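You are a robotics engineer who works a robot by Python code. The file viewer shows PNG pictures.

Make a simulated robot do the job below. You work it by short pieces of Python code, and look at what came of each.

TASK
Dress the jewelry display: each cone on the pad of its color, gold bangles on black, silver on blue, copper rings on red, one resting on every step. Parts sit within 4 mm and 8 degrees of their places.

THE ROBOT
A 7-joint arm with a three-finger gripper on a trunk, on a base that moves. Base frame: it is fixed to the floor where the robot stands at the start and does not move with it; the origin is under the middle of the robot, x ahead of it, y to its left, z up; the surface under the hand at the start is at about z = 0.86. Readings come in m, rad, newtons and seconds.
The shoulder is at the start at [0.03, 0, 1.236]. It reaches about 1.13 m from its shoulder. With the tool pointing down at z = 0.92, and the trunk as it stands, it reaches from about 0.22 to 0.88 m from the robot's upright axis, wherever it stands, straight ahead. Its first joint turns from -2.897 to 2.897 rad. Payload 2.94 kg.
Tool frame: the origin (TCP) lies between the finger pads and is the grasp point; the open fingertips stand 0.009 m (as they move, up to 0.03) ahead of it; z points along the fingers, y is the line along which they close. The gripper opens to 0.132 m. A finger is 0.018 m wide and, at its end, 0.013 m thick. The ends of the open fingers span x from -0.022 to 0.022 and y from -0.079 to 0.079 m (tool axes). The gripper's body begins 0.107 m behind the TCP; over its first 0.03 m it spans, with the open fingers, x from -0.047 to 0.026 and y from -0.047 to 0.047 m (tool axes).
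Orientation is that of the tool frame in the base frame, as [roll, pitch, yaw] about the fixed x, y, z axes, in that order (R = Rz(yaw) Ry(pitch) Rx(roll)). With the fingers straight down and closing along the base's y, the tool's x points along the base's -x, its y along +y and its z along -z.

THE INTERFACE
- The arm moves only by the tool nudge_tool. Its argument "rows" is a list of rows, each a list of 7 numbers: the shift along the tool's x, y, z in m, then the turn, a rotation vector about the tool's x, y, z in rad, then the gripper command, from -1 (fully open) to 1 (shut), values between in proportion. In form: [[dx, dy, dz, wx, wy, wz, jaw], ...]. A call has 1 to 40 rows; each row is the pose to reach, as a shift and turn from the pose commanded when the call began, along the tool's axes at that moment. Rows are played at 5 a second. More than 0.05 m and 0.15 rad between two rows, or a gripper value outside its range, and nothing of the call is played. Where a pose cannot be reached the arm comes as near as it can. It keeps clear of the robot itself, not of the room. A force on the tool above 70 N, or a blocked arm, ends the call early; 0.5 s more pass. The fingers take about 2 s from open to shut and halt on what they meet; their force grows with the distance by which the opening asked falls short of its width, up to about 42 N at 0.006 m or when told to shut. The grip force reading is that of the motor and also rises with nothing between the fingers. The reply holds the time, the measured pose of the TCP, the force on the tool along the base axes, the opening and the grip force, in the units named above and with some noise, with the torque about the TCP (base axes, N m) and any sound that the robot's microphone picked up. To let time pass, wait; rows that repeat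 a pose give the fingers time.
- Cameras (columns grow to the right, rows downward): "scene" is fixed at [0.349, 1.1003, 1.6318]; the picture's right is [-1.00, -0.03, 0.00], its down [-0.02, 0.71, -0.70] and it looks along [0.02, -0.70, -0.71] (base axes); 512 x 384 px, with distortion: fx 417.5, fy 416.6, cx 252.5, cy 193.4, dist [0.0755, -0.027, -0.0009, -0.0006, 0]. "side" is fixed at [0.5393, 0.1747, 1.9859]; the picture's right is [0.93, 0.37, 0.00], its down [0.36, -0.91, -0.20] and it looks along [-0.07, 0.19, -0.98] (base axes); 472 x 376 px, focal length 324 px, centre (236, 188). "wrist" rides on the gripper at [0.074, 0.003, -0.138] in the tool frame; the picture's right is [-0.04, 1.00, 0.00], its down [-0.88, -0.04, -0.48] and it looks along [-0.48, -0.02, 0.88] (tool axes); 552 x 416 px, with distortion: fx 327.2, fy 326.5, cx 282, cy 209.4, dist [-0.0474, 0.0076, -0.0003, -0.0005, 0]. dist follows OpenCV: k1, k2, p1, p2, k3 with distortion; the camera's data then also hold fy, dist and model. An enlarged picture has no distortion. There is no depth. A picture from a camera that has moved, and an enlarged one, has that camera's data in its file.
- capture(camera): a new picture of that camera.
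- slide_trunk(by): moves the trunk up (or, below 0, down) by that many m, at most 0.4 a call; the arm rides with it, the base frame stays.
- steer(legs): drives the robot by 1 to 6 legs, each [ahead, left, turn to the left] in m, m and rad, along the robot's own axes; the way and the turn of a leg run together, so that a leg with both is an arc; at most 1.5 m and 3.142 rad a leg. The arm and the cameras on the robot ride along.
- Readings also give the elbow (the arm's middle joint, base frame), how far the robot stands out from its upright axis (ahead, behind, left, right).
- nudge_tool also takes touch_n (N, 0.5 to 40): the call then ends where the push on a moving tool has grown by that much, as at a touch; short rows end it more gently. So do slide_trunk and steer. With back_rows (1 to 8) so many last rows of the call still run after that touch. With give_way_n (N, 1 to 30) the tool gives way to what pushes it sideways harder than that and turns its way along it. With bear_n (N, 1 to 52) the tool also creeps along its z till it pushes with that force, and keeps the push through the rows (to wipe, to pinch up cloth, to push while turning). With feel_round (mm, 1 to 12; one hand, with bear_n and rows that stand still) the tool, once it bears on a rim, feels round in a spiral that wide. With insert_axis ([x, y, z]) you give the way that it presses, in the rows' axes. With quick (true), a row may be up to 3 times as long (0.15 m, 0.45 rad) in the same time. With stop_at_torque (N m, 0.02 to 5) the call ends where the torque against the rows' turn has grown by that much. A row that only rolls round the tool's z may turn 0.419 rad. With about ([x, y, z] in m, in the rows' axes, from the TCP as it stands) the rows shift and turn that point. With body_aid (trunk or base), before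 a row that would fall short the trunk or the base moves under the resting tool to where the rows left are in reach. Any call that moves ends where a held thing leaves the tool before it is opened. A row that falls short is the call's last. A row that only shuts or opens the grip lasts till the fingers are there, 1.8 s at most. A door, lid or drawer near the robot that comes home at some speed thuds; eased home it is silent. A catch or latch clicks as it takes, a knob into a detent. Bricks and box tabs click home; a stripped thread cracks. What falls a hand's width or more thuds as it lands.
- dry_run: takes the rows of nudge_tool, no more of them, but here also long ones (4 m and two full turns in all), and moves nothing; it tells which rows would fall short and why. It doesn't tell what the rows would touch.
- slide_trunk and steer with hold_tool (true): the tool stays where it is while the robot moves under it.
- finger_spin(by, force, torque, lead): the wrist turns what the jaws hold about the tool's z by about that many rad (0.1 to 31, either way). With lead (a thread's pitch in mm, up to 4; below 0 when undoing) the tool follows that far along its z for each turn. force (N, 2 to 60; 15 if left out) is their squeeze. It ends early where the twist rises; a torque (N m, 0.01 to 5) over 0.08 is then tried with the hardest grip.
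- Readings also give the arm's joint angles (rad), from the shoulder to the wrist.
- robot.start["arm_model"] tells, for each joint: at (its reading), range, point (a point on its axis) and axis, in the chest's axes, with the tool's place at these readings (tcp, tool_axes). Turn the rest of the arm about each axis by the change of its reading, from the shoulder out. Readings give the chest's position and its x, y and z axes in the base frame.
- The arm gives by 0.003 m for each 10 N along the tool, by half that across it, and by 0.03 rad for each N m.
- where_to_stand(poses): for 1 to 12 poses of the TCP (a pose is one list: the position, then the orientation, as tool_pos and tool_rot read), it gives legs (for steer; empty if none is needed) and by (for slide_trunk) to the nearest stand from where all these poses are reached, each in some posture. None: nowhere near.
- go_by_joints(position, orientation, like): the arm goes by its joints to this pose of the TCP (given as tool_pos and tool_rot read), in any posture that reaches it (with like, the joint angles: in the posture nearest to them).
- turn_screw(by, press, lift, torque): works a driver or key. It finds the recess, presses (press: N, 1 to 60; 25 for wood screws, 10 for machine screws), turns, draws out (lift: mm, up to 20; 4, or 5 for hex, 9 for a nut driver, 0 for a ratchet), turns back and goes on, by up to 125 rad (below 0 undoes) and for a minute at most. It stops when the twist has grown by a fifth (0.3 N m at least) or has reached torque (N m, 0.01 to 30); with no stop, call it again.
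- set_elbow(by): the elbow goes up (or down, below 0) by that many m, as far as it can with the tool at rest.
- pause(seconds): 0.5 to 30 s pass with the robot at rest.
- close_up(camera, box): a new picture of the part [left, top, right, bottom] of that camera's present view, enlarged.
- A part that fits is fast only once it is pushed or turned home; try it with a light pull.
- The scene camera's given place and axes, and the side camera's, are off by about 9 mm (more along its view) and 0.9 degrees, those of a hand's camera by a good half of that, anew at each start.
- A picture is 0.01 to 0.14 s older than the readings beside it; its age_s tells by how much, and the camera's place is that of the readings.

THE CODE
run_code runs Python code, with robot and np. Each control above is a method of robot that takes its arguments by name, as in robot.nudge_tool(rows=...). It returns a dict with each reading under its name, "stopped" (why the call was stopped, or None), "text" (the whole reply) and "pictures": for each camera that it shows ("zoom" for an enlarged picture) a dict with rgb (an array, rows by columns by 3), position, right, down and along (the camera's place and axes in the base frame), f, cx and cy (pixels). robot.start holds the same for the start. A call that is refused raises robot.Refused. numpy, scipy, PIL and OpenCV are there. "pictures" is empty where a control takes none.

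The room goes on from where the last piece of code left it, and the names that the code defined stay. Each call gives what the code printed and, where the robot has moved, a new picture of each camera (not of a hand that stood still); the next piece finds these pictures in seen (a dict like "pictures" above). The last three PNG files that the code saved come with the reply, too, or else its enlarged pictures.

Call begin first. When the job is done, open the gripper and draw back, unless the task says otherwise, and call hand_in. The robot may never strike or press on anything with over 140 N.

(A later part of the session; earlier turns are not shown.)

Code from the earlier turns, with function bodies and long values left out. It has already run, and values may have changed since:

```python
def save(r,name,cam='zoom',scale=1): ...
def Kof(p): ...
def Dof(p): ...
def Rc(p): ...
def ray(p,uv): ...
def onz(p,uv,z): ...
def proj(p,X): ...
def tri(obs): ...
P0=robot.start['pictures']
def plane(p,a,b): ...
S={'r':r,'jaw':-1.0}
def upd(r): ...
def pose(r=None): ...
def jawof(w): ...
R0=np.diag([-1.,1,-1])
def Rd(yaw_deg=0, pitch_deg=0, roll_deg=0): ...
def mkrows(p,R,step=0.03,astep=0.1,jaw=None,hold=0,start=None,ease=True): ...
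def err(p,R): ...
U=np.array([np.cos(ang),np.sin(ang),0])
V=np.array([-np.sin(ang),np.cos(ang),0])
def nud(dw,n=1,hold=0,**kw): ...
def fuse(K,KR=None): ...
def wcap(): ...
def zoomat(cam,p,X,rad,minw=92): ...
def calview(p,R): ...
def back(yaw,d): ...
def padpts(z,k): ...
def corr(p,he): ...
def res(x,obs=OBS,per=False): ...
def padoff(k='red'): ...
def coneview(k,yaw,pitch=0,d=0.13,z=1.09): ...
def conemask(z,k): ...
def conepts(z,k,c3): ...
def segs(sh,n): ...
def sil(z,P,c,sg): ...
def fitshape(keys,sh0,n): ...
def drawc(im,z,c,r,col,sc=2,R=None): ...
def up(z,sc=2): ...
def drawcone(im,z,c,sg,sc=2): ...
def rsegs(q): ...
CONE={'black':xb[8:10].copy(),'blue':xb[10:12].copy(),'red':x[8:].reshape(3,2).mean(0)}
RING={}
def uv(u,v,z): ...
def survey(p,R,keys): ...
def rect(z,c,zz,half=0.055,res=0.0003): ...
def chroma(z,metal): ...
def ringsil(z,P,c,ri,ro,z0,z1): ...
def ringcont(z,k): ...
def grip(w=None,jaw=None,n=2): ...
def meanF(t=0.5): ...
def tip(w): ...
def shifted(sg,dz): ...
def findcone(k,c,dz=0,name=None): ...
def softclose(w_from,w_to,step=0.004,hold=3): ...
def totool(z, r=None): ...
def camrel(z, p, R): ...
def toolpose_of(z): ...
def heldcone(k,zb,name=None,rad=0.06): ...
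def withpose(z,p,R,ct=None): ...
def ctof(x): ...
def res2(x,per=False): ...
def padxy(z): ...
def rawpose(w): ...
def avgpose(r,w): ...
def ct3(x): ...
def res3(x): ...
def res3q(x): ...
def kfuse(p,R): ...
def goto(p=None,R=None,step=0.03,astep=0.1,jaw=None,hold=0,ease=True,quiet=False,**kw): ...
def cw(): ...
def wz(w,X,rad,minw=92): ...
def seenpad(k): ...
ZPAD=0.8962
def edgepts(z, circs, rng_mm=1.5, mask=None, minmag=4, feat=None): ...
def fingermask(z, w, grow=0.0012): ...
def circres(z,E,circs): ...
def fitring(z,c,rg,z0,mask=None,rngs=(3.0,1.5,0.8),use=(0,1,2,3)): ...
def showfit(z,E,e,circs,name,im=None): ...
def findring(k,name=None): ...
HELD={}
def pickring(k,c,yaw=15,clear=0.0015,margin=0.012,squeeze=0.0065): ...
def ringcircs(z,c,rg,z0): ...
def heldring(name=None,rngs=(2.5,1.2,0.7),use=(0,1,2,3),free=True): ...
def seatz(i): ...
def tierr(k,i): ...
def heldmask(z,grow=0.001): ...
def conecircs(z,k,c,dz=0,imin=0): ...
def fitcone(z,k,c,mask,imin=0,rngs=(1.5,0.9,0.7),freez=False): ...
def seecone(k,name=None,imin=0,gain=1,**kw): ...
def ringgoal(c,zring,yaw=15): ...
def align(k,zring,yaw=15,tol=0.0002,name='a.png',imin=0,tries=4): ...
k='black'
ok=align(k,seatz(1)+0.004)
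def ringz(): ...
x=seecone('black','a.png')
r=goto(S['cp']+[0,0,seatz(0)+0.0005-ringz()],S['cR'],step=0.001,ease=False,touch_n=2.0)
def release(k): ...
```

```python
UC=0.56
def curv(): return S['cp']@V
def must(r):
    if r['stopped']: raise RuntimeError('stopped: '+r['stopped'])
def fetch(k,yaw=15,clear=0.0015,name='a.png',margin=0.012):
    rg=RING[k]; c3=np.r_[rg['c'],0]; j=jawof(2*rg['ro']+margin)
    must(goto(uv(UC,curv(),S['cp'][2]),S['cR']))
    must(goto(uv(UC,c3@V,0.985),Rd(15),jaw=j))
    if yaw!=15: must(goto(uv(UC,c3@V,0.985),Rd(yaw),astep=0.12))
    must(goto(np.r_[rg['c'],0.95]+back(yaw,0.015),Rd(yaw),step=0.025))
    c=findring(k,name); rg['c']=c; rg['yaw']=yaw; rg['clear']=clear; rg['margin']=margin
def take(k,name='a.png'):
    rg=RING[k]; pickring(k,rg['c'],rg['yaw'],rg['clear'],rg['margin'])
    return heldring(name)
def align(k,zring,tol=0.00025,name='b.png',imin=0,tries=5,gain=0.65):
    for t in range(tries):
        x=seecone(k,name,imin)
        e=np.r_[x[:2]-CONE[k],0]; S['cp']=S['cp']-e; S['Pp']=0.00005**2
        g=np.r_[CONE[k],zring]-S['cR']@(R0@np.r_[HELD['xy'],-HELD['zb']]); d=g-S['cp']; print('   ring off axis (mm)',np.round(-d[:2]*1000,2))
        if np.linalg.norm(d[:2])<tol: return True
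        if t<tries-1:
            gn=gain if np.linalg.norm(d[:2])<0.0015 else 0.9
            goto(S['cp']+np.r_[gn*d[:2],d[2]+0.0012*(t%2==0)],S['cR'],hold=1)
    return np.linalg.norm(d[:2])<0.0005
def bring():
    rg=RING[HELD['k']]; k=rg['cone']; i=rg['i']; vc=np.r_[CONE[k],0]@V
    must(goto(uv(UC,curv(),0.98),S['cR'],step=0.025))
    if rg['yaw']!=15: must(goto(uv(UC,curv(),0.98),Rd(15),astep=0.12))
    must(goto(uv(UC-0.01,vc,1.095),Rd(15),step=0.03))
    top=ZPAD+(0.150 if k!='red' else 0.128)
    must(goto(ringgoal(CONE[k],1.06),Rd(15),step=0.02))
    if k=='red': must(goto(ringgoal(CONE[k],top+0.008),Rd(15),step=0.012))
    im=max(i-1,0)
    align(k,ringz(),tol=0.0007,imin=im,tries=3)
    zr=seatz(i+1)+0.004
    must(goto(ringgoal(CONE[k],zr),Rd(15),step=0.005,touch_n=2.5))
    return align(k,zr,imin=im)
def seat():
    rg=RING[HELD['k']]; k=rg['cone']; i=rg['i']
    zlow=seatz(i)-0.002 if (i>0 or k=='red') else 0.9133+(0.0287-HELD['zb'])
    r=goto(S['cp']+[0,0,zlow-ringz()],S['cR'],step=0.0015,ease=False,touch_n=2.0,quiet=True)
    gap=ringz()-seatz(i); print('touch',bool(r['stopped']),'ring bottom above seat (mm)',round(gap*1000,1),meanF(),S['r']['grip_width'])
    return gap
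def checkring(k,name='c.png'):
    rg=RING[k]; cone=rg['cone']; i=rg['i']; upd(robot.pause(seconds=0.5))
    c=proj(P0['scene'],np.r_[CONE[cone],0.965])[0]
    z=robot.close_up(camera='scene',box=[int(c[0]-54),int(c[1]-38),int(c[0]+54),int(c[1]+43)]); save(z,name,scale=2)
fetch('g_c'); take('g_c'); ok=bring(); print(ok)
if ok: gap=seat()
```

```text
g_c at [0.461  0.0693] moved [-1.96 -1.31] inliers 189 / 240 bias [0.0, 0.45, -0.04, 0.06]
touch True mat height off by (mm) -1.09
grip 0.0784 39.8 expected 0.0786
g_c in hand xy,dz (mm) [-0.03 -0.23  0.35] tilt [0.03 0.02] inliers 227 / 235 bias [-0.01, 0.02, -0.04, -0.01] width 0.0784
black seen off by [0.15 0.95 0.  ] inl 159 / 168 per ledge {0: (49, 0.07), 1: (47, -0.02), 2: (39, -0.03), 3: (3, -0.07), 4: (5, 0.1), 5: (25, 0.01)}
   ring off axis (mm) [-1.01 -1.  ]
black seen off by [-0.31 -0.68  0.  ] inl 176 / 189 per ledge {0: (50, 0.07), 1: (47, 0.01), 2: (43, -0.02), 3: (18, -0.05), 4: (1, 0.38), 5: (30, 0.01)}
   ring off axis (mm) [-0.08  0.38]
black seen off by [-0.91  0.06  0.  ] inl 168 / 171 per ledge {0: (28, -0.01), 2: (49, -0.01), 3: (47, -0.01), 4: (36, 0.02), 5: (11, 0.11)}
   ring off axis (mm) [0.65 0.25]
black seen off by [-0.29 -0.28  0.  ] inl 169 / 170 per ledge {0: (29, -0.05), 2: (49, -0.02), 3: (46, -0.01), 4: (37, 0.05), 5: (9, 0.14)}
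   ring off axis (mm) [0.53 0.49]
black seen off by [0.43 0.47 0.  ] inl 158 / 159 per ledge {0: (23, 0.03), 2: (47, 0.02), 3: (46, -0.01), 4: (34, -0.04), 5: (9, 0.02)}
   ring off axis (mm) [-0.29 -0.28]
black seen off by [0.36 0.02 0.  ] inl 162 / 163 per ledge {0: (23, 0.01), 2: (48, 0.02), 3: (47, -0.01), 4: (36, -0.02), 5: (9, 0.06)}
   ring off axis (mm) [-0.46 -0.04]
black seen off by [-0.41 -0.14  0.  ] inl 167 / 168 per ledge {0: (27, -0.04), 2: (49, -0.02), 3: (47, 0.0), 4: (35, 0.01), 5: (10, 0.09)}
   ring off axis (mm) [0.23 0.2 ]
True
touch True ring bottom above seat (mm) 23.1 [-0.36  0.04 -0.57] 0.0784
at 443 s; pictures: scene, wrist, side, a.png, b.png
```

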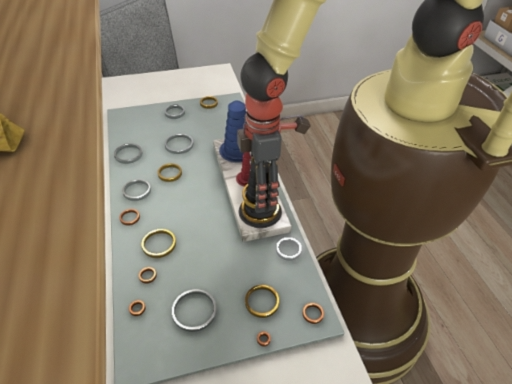

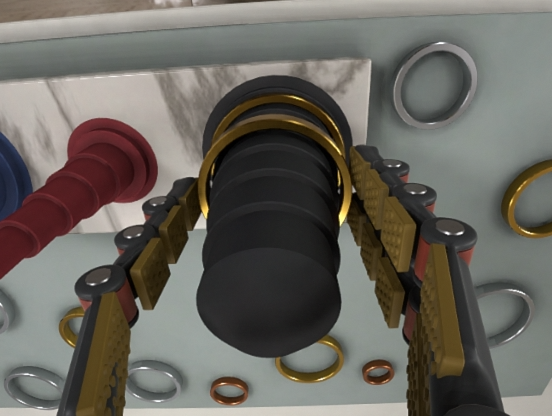

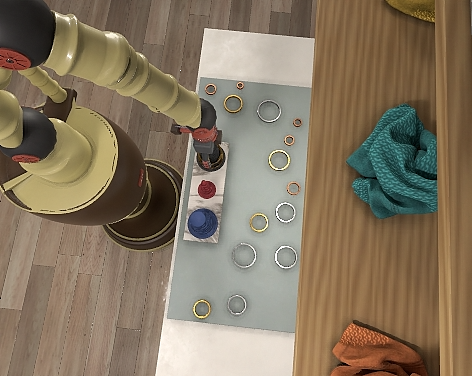

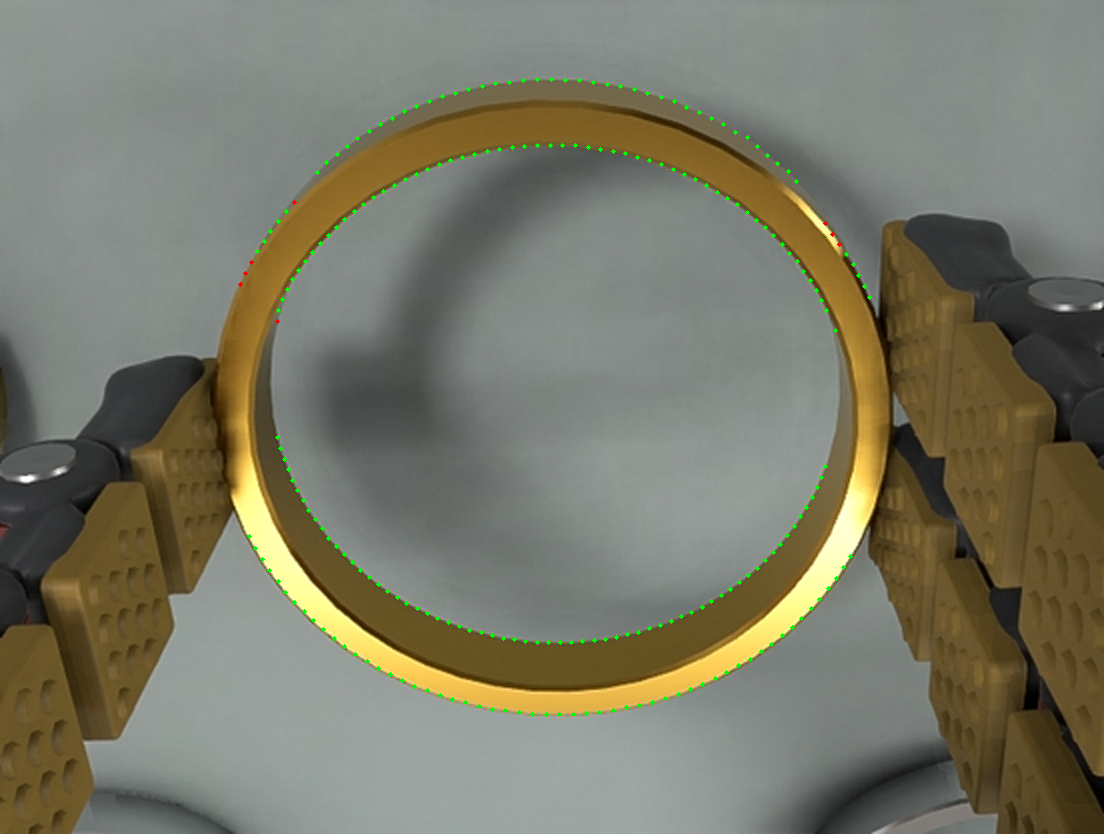

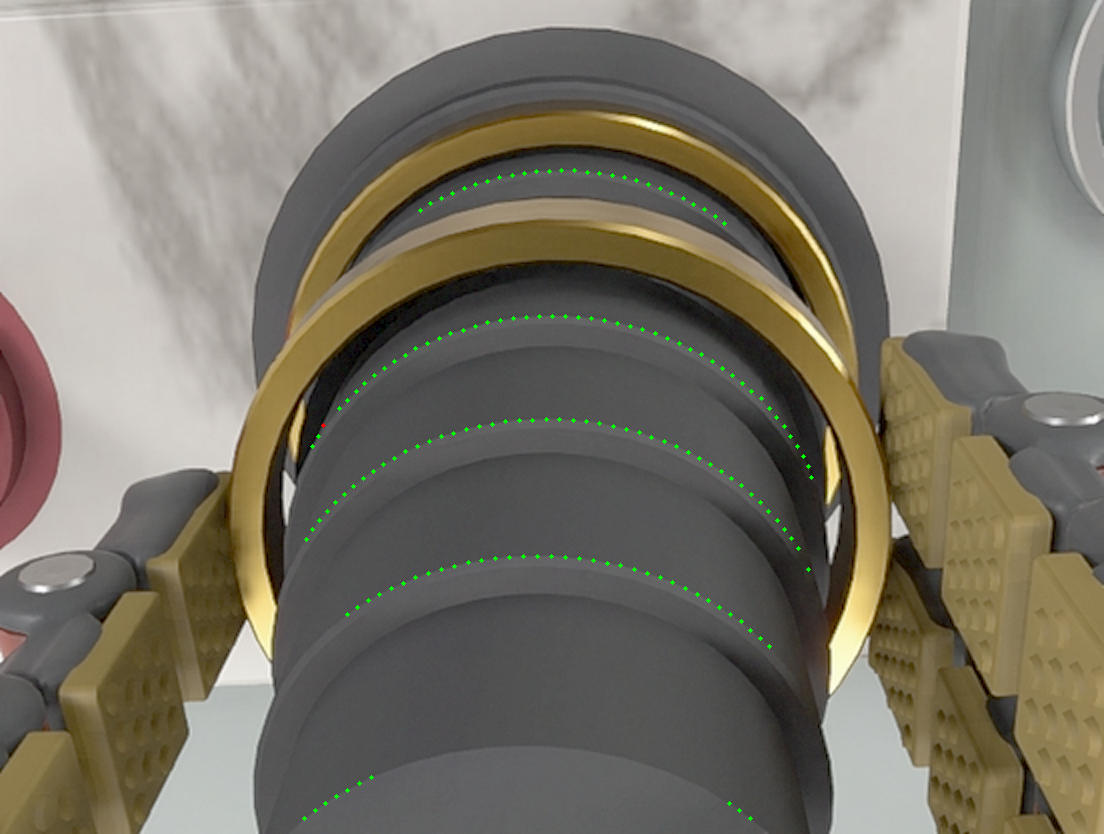

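```python
def offaxis(k,imin,name='b.png',**kw):
    x=seecone(k,name,imin,**kw); e=np.r_[x[:2]-CONE[k],x[2]]
    p=S['cp']-e+S['cR']@(R0@np.r_[HELD['xy'],-HELD['zb']]); return p-np.r_[CONE[k],0]
print(offaxis('black',0)*1000, offaxis('black',0,freez=True)*1000, seatz(2))
xy=HELD['xy'].copy(); heldring('a.png',rngs=(1.0,0.6),use=(1,2)); HELD['xy']=xy
print(S['r']['text'])
```

```text
black seen off by [-0.18  0.39  0.  ] inl 156 / 157 per ledge {0: (22, -0.01), 2: (49, 0.02), 3: (46, 0.0), 4: (34, -0.01), 5: (6, 0.02)}
black seen off by [-0.24  0.36  0.17] inl 153 / 156 per ledge {0: (22, -0.04), 2: (49, -0.0), 3: (46, -0.0), 4: (34, 0.01), 5: (5, 0.05)}
[  0.3211  -0.0072 947.224 ] [  0.3829   0.0194 947.0527] 0.9462
g_c in hand xy,dz (mm) [-0.63 -0.09  6.08] tilt [-0.01 -4.25] inliers 107 / 118 bias [0.02, -0.0] width 0.0784
t: 444.9
tool_pos: [0.3353, 0.4394, 0.9758]
tool_rot: [-3.14, 0.004, -2.875]
ft_force: [0.1, -0.1, -1.0]
mean force: [0.37, -0.06, -0.29]
wrist_torque: [0.0, 0.0, 0.01]
grip_width: 0.0784
finger_force: 39.7
joint angles: [-0.223, 0.044, 0.752, 1.899, -0.005, 0.438, 0.23]
elbow: [0.1406, 0.3327, 1.6021]
trunk travel left (down, up): [-0.314, 0.226]
robot x, y, heading: [-0.0644, 0.2333, 0.272]
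stands out: [0.498, 0.274, 0.293, 0.27]
chest position: [-0.0599, 0.2366, 1.2497]
chest axes: [[0.9638, 0.2664, -0.0036], [-0.2665, 0.9638, -0.0017], [0.003, 0.0026, 1.0]]
at 445 s; pictures: scene, wrist, side, b.png, a.png
```

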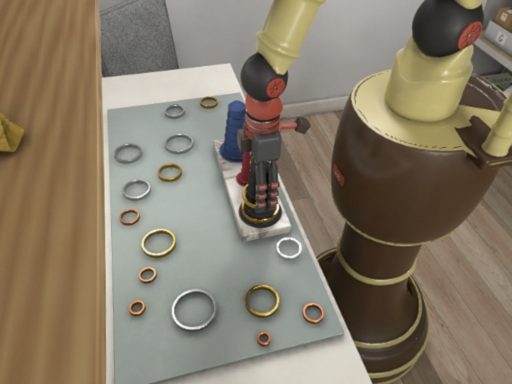

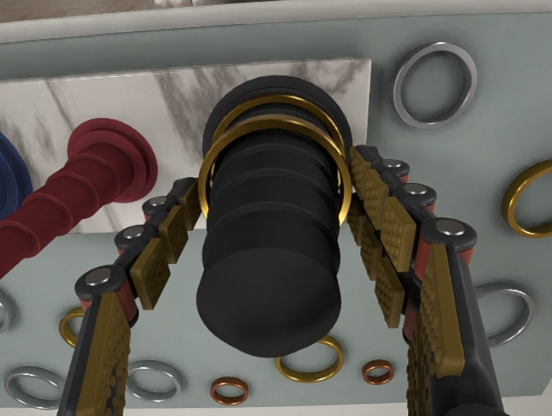

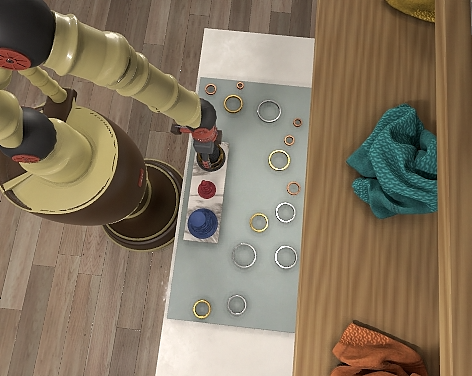

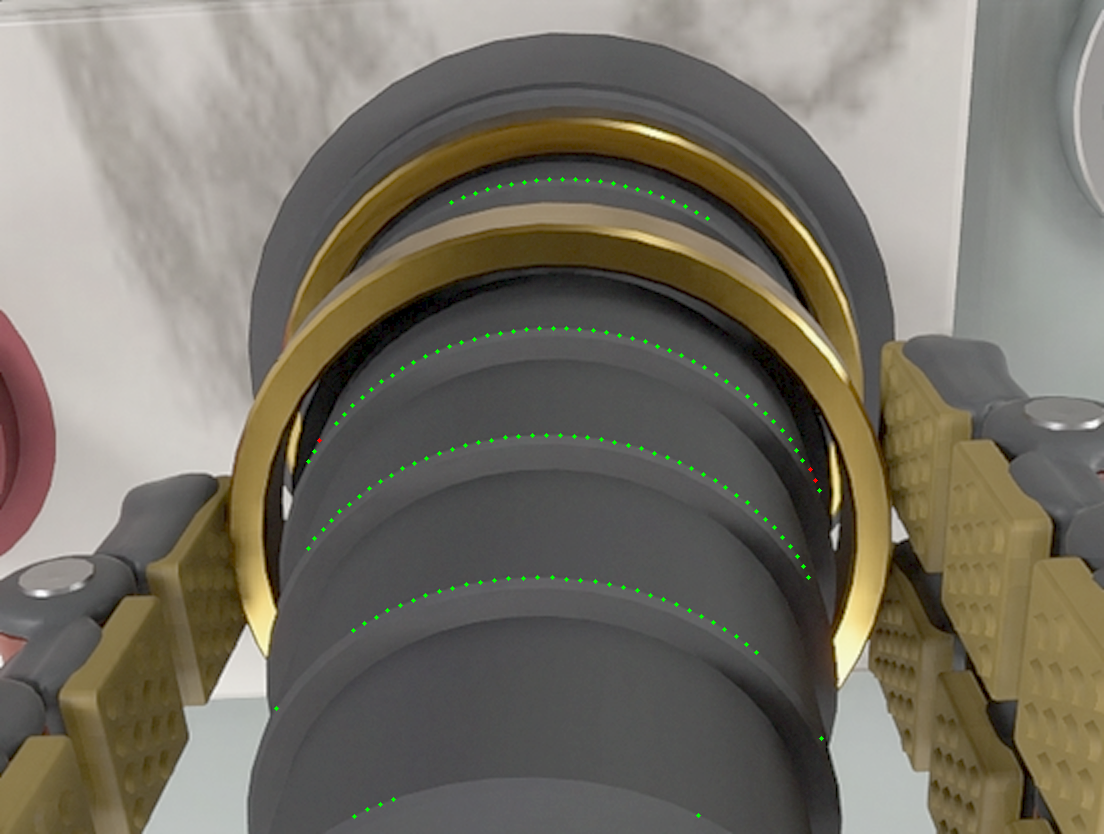

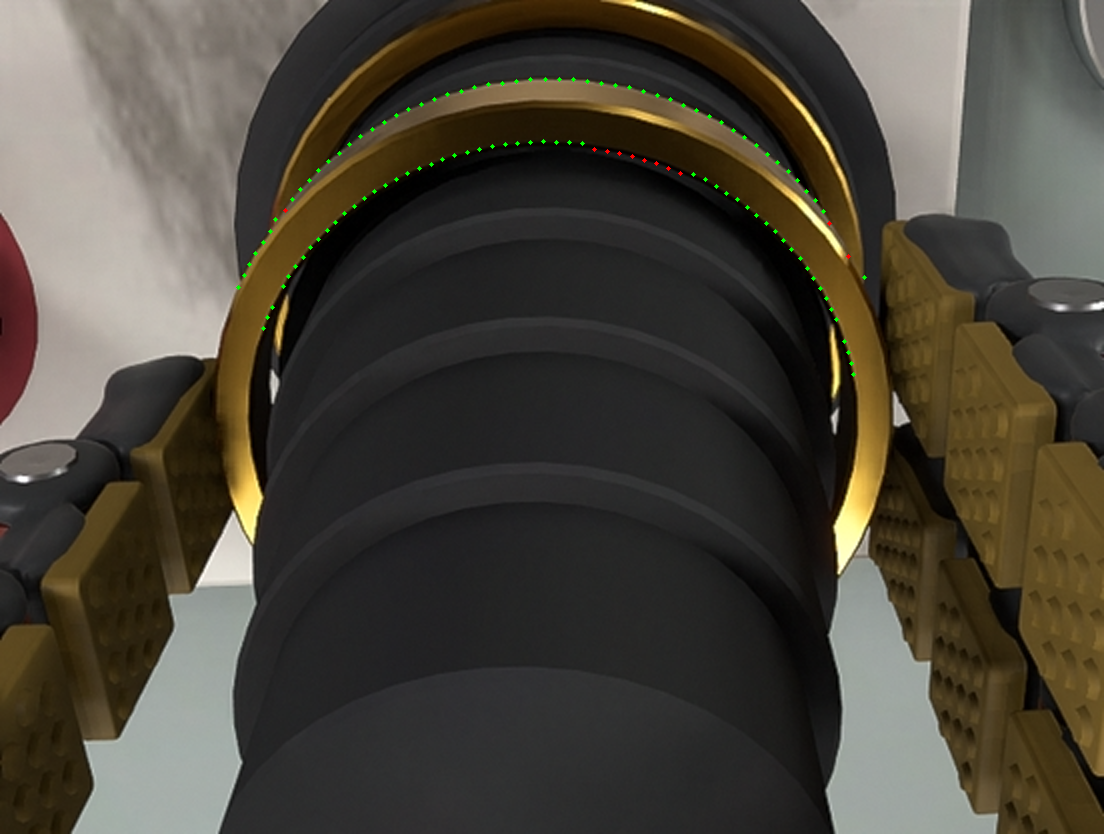

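```python
def seat(tries=6,tn=2.5):
    rg=RING[HELD['k']]; k=rg['cone']; i=rg['i']; low0=(i==0 and k!='red')
    zlow=seatz(i)-0.002 if not low0 else 0.9133+(0.0287-HELD['zb'])
    for t in range(tries):
        r=goto(S['cp']+[0,0,zlow-ringz()],S['cR'],step=0.001,ease=False,touch_n=tn,quiet=True)
        gap=ringz()-seatz(i); print('touch',bool(r['stopped']),'ring bottom above seat (mm)',round(gap*1000,1),meanF(),S['r']['grip_width'])
        if gap<(0.0135 if low0 else 0.003): return True
        o=offaxis(k,max(i-1,0)); print('   off axis at the stop',np.round(o[:2]*1000,2))
        if gap>0.018: goto(S['cp']+np.r_[-0.7*o[:2],0.0015],S['cR'],hold=1)
        else: goto(S['cp']+np.r_[-0.7*o[:2],0.0008],S['cR'],hold=1)
    return False
goto(S['cp']+[-0.00025,0,0.001],S['cR'],hold=1)
ok=seat(); print(ok)
if ok: release('black'); checkring('g_c')
```

```text
touch True ring bottom above seat (mm) 23.0 [ 0.2  -0.44 -0.51] 0.0784
black seen off by [-0.43  0.84  0.  ] inl 154 / 157 per ledge {0: (24, -0.01), 2: (48, 0.0), 3: (45, 0.01), 4: (34, -0.0), 5: (6, 0.03)}
   off axis at the stop [ 0.42 -0.44]
touch True ring bottom above seat (mm) 1.8 [-0.05 -0.19  1.36] 0.0784
True
opened to 0.0895 [-0.64  0.32  0.09]
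at 463 s; pictures: scene, wrist, side, b.png, c.png
```

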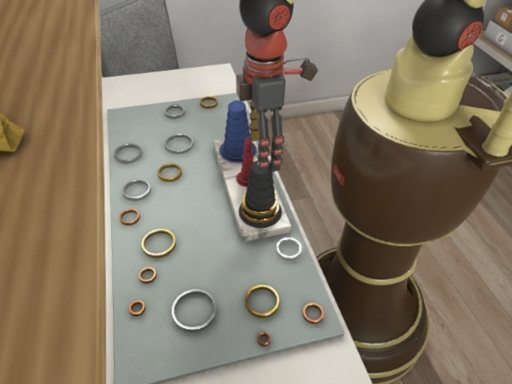

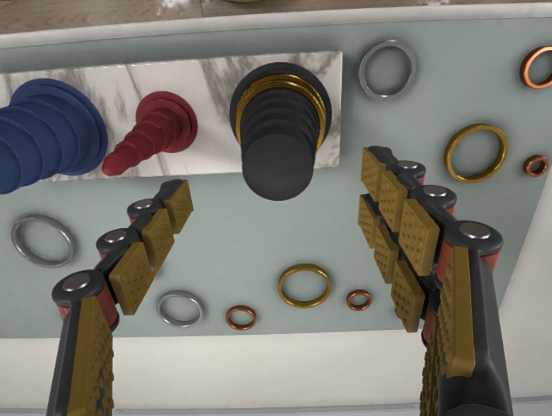

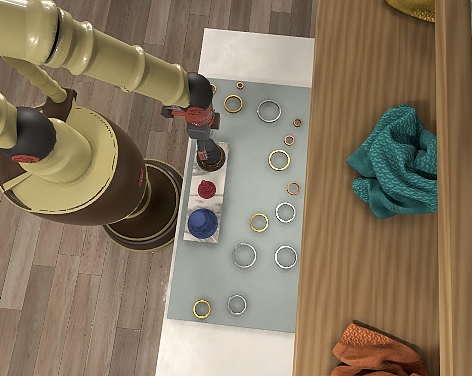

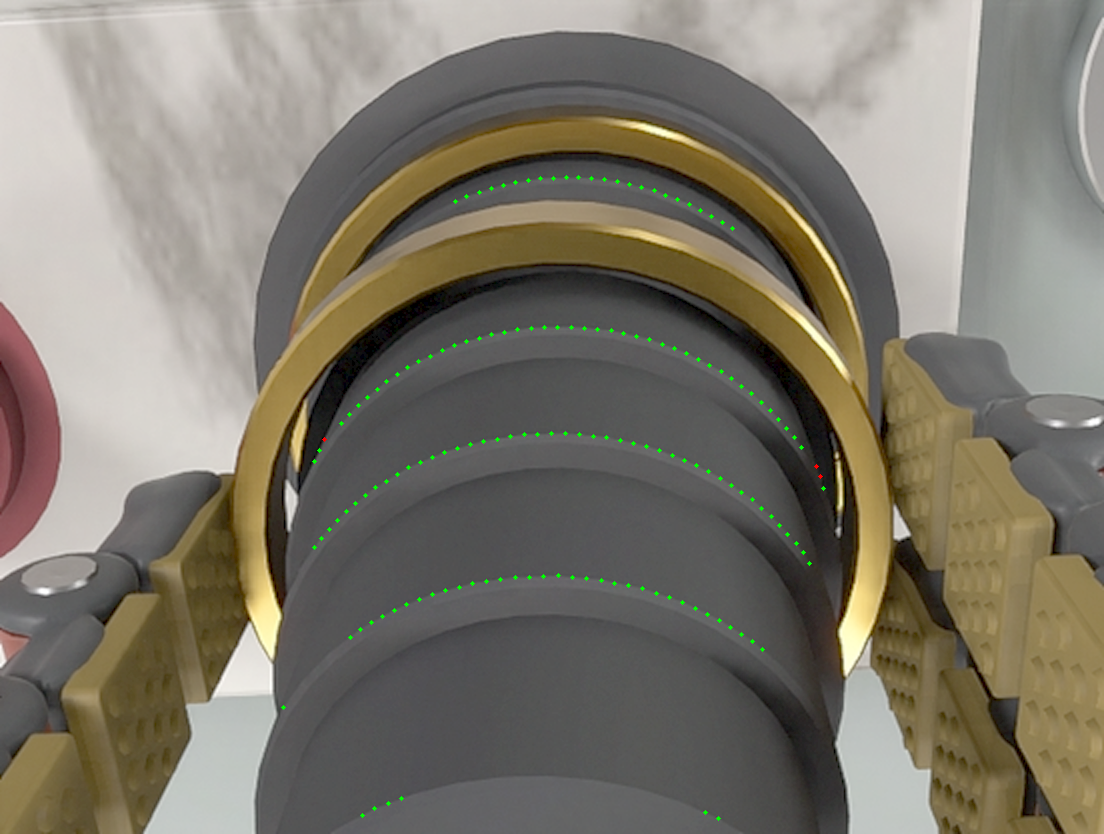

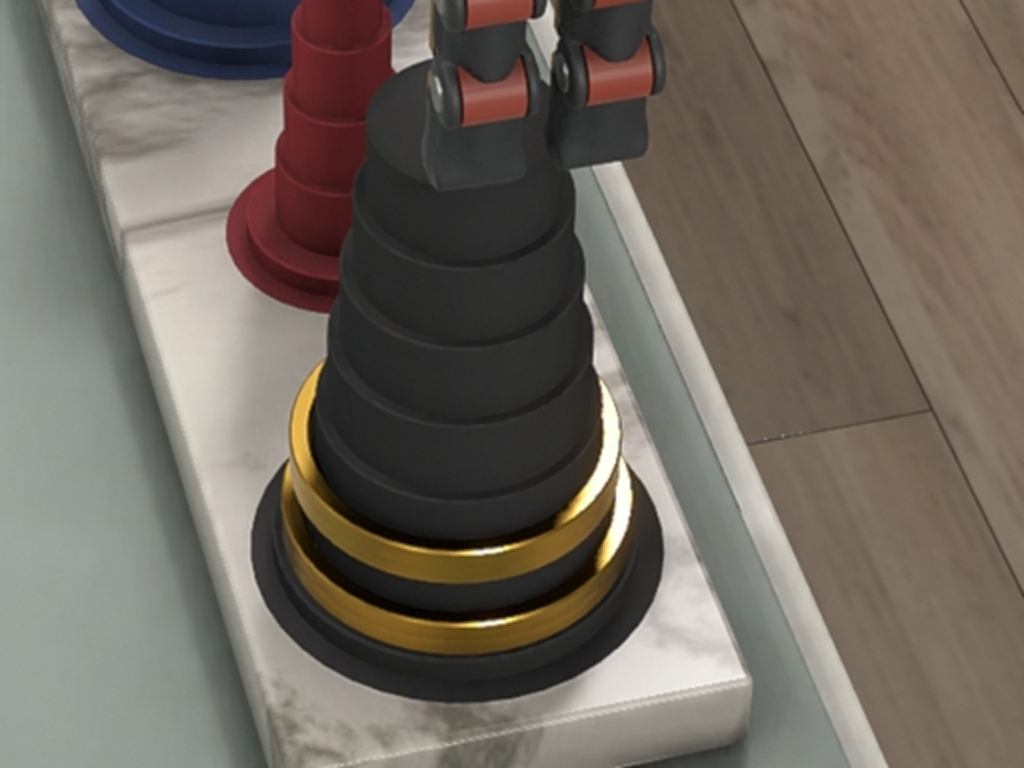

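```python
def clearance(k,yaw,margin=0.012):
    rg=RING[k]; w=2*rg['ro']+margin; R=Rd(yaw); pts=[]
    for sg,xa,xb_ in ((-1,-0.009,0.009),(1,-0.022,0.022)):
        for xx in np.linspace(xa,xb_,7):
            for yy in (w/2,w/2+0.007,w/2+0.014): pts.append(rg['c']+(R@[xx,sg*yy,0])[:2])
    pts=np.array(pts); best=1
    for k2,r2 in RING.items():
        if k2!=k and not r2.get('done'): best=min(best,np.linalg.norm(pts-r2['c'],axis=1).min()-r2['ro'])
    pu=pts@U[:2]; pv=pts@V[:2]
    ds=np.hypot(np.clip(np.abs(pu-0.44)-0.063,0,None),np.clip(np.abs(pv-0.22)-0.18,0,None)).min()-0.009
    return min(best,ds)
for k in RING:
    if not RING[k].get('done'): print(k,{y:round(clearance(k,y)*1000) for y in (-75,-45,-15,0,15,30,45,75)})
def doring(k,yaw=15,clear=0.0015):
    fetch(k,yaw,clear); x=take(k)
    if np.abs(x[:2]).max()>0.002 or np.degrees(np.abs(x[3:]).max())>2: print('ring sits oddly in the hand'); return
    ok=bring(); print('aligned',ok)
    if seat(): release(RING[k]['cone']); checkring(k); print(k,'released')
    else: print(k,'NOT seated, still held')
doring('g_e',30)
```

```text
g_b {-75: 31, -45: 29, -15: 36, 0: 46, 15: 57, 30: 67, 45: 66, 75: 44}
g_d {-75: 8, -45: 12, -15: 9, 0: 18, 15: 30, 30: 36, 45: 46, 75: 38}
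g_e {-75: 39, -45: 13, -15: 8, 0: 8, 15: 5, 30: 11, 45: 25, 75: 37}
g_f {-75: 33, -45: 22, -15: 8, 0: 11, 15: 10, 30: 8, 45: 19, 75: 28}
s_a {-75: 33, -45: 33, -15: 50, 0: 62, 15: 70, 30: 66, 45: 56, 75: 34}
s_b {-75: 21, -45: 34, -15: 27, 0: 29, 15: 26, 30: 29, 45: 28, 75: 17}
s_c {-75: 41, -45: 45, -15: 56, 0: 53, 15: 57, 30: 52, 45: 53, 75: 40}
s_d {-75: 17, -45: 12, -15: 11, 0: 15, 15: 14, 30: 11, 45: 19, 75: 28}
s_e {-75: 11, -45: 6, -15: -9, 0: -9, 15: -9, 30: -9, 45: -9, 75: 2}
s_f {-75: 29, -45: 45, -15: 73, 0: 81, 15: 66, 30: 56, 45: 52, 75: 33}
c_a {-75: 47, -45: 28, -15: 15, 0: 15, 15: 14, 30: 17, 45: 24, 75: 26}
c_b {-75: 31, -45: 14, -15: 8, 0: 8, 15: 8, 30: 13, 45: 21, 75: 33}
c_c {-75: 32, -45: 31, -15: 24, 0: 25, 15: 24, 30: 27, 45: 28, 75: 30}
c_d {-75: 31, -45: 18, -15: 10, 0: 11, 15: 10, 30: 12, 45: 16, 75: 31}
c_e {-75: 22, -45: 32, -15: 49, 0: 55, 15: 46, 30: 37, 45: 30, 75: 28}
g_e at [0.5574 0.5218] moved [ 0.37 -0.1 ] inliers 199 / 247 bias [0.16, 0.44, 0.03, 0.05]
touch True mat height off by (mm) -0.37
grip 0.0724 39.0 expected 0.0726
g_e in hand xy,dz (mm) [ 0.11 -0.17 -0.17] tilt [-0.19 -0.47] inliers 211 / 235 bias [0.02, 0.24, -0.07, -0.02] width 0.0724
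black seen off by [0.34 0.74 0.  ] inl 137 / 144 per ledge {1: (46, -0.01), 2: (47, -0.02), 3: (38, 0.01), 5: (13, 0.13)}
   ring off axis (mm) [-0.38  0.76]
black seen off by [0.15 0.13 0.  ] inl 141 / 147 per ledge {1: (47, 0.0), 2: (47, -0.0), 3: (39, -0.01), 5: (14, 0.09)}
   ring off axis (mm) [-0.33  0.18]
black seen off by [-0.84  0.15  0.  ] inl 157 / 160 per ledge {1: (29, -0.21), 3: (50, -0.06), 4: (47, 0.02), 5: (34, 0.16)}
   ring off axis (mm) [ 0.87 -0.08]
black seen off by [-0.13  0.67  0.  ] inl 159 / 162 per ledge {1: (31, -0.18), 3: (49, -0.04), 4: (48, 0.03), 5: (34, 0.13)}
   ring off axis (mm) [ 0.41 -0.7 ]
black seen off by [-0.1   0.21  0.  ] inl 156 / 157 per ledge {1: (27, -0.17), 3: (49, -0.05), 4: (48, 0.03), 5: (33, 0.17)}
   ring off axis (mm) [ 0.19 -0.34]
black seen off by [0.28 0.15 0.  ] inl 158 / 159 per ledge {1: (28, -0.07), 3: (49, -0.01), 4: (48, 0.02), 5: (34, 0.05)}
   ring off axis (mm) [-0.28 -0.15]
black seen off by [-0.66 -0.06  0.  ] inl 159 / 161 per ledge {1: (31, -0.11), 3: (49, -0.02), 4: (47, 0.02), 5: (34, 0.09)}
   ring off axis (mm) [0.55 0.1 ]
aligned False
touch True ring bottom above seat (mm) 2.4 [-0.02 -0.25 -0.4 ] 0.0724
opened to 0.0832 [ 0.14 -0.01  0.32]
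g_e released
at 511 s; pictures: scene, wrist, side, a.png, b.png, c.png
```

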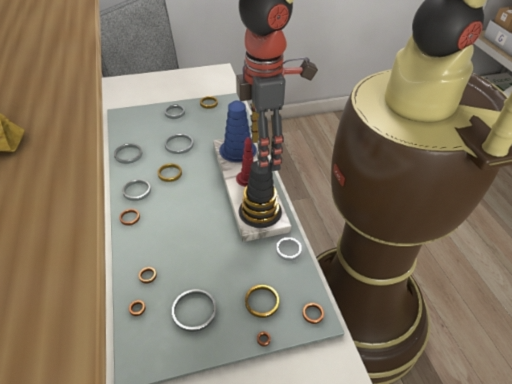

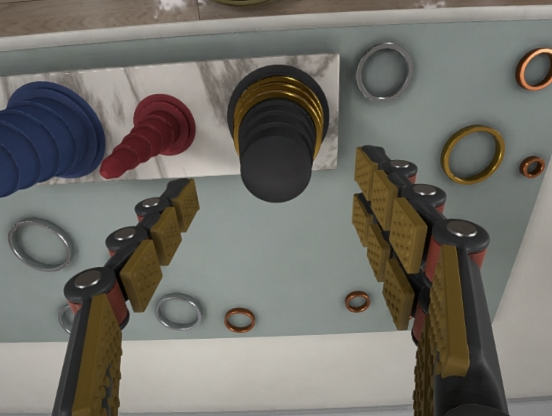

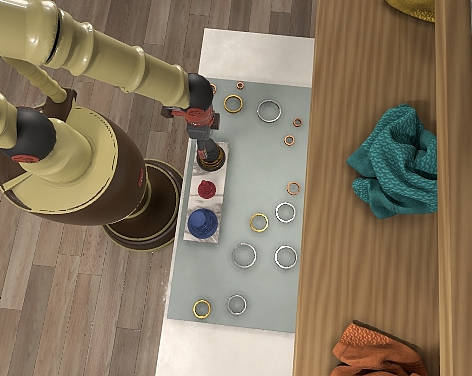

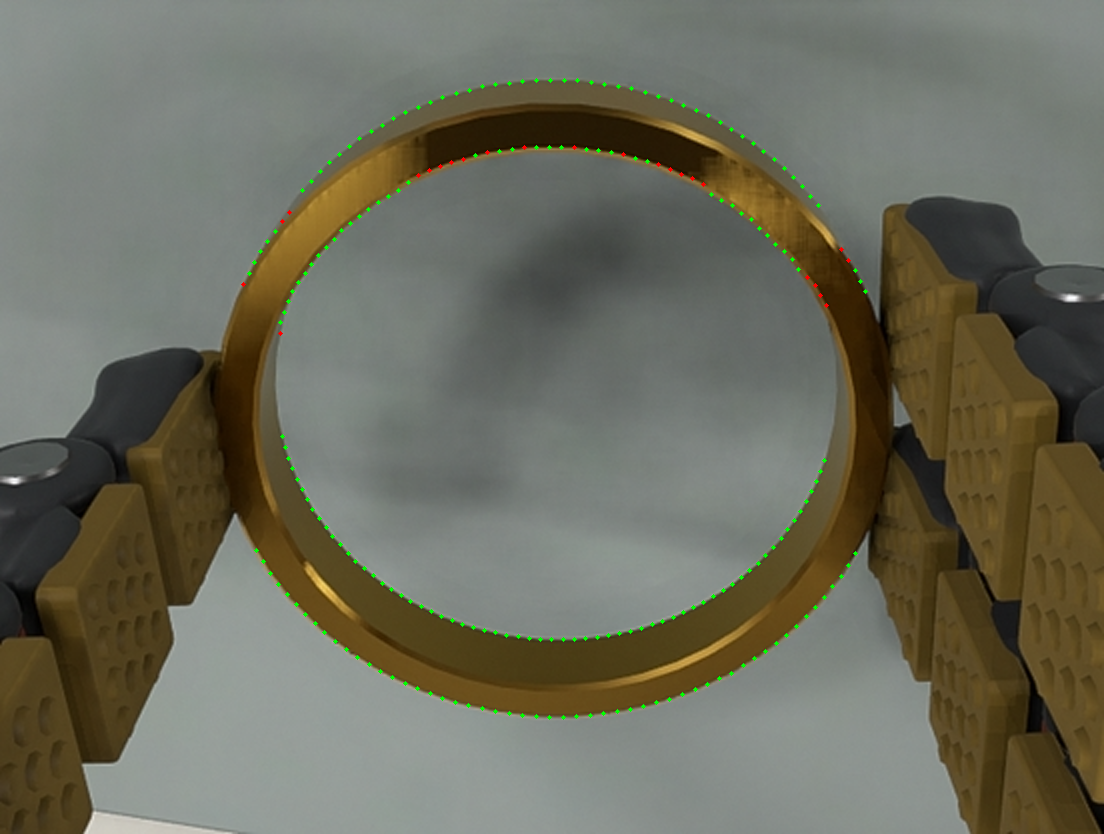

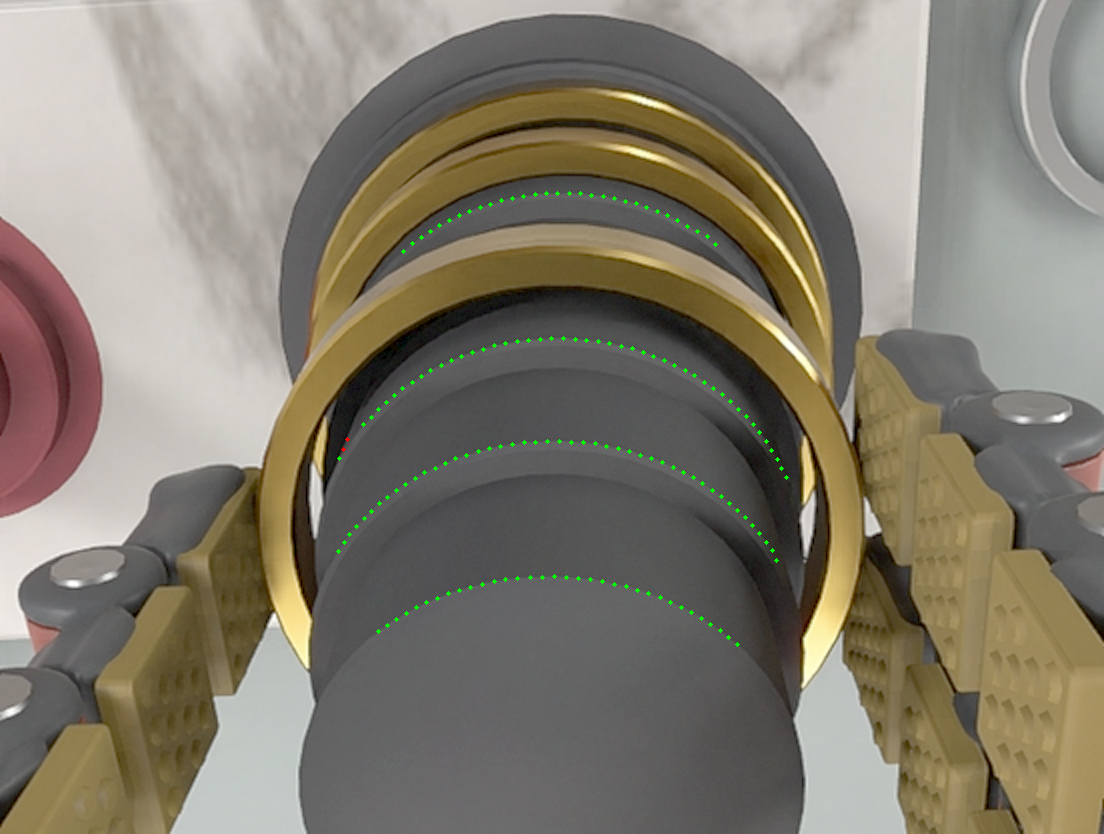

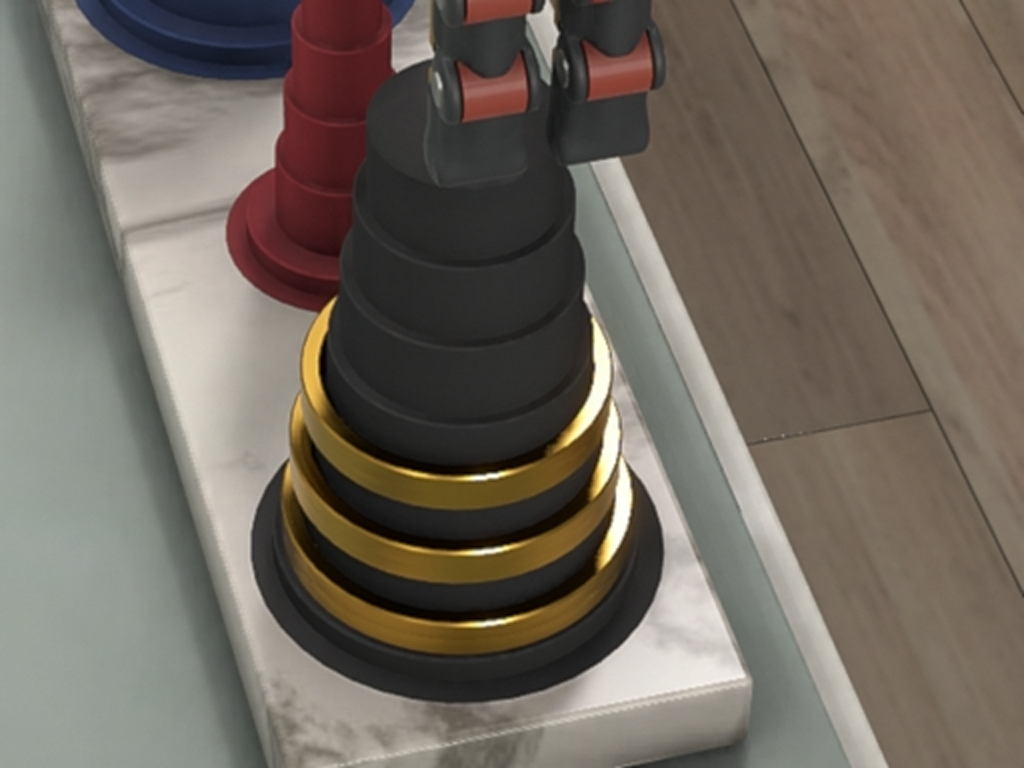

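```python
def align(k,zring,tol=0.00035,name='b.png',imin=0,tries=5,gain=0.55):
    for t in range(tries):
        x=seecone(k,name,imin,freez=True)
        e=np.r_[x[:2]-CONE[k],np.clip(x[2],-0.002,0.002)*0.7]; S['cp']=S['cp']-e; S['Pp']=0.00005**2
        g=np.r_[CONE[k],zring]-S['cR']@(R0@np.r_[HELD['xy'],-HELD['zb']]); d=g-S['cp']; print('   ring off axis (mm)',np.round(-d[:2]*1000,2))
        if np.linalg.norm(d[:2])<tol: return True
        if t<tries-1:
            gn=gain if np.linalg.norm(d[:2])<0.0012 else 0.85
            goto(S['cp']+np.r_[gn*d[:2],d[2]+0.0012*(t%2==0)],S['cR'],hold=1)
    return np.linalg.norm(d[:2])<0.0006
def seat(tries=6,tn=2.5):
    rg=RING[HELD['k']]; k=rg['cone']; i=rg['i']; low0=(i==0 and k!='red')
    zlow=seatz(i)-0.002 if not low0 else 0.9138+(0.0287-HELD['zb'])
    for t in range(tries):
        r=goto(S['cp']+[0,0,zlow-ringz()],S['cR'],step=0.001,ease=False,touch_n=tn,quiet=True)
        gap=ringz()-seatz(i); print('touch',bool(r['stopped']),'ring bottom above seat (mm)',round(gap*1000,1),meanF(),S['r']['grip_width'])
        if gap<(zlow-seatz(0)+0.002 if low0 else 0.0035): return True
        o=offaxis(k,max(i-1,0),freez=True); print('   off axis at the stop',np.round(o[:2]*1000,2))
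        if gap>0.018: goto(S['cp']+np.r_[-0.7*o[:2],0.0015],S['cR'],hold=1)
        else: goto(S['cp']+np.r_[-0.7*o[:2],0.0008],S['cR'],hold=1)
    return False
doring('g_f',15)
```

```text
g_f at [0.3293 0.6621] moved [-0.99  0.62] inliers 174 / 246 bias [-0.02, 0.39, -0.06, 0.12]
touch True mat height off by (mm) -0.15
grip 0.065 25.1 expected 0.0666
g_f in hand xy,dz (mm) [ 1.34 -0.35 -0.16] tilt [-0.46 -1.14] inliers 202 / 231 bias [0.01, 0.21, -0.12, -0.02] width 0.065
black seen off by [0.11 0.35 1.41] inl 104 / 109 per ledge {2: (48, -0.02), 3: (48, 0.0), 4: (11, 0.07), 5: (2, 0.3)}
   ring off axis (mm) [-0.57 -0.08]
black seen off by [-0.37  0.93 -0.28] inl 129 / 133 per ledge {2: (36, -0.04), 4: (49, -0.01), 5: (48, 0.03)}
   ring off axis (mm) [ 0.5  -0.97]
black seen off by [-0.27  0.57 -0.07] inl 126 / 131 per ledge {2: (34, -0.04), 4: (49, -0.0), 5: (48, 0.04)}
   ring off axis (mm) [ 0.5  -0.99]
black seen off by [-0.08 -0.61 -0.48] inl 131 / 134 per ledge {2: (36, -0.05), 4: (50, 0.0), 5: (48, 0.03)}
   ring off axis (mm) [0.29 0.22]
black seen off by [ 0.11  0.22 -0.02] inl 129 / 131 per ledge {2: (34, -0.03), 4: (49, -0.0), 5: (48, 0.03)}
   ring off axis (mm) [-0.04 -0.13]
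aligned True
touch True ring bottom above seat (mm) 3.0 [-0.15 -0.33 -0.43] 0.065
opened to 0.0777 [-0.09  0.02  0.12]
g_f released
at 554 s; pictures: scene, wrist, side, a.png, b.png, c.png
```

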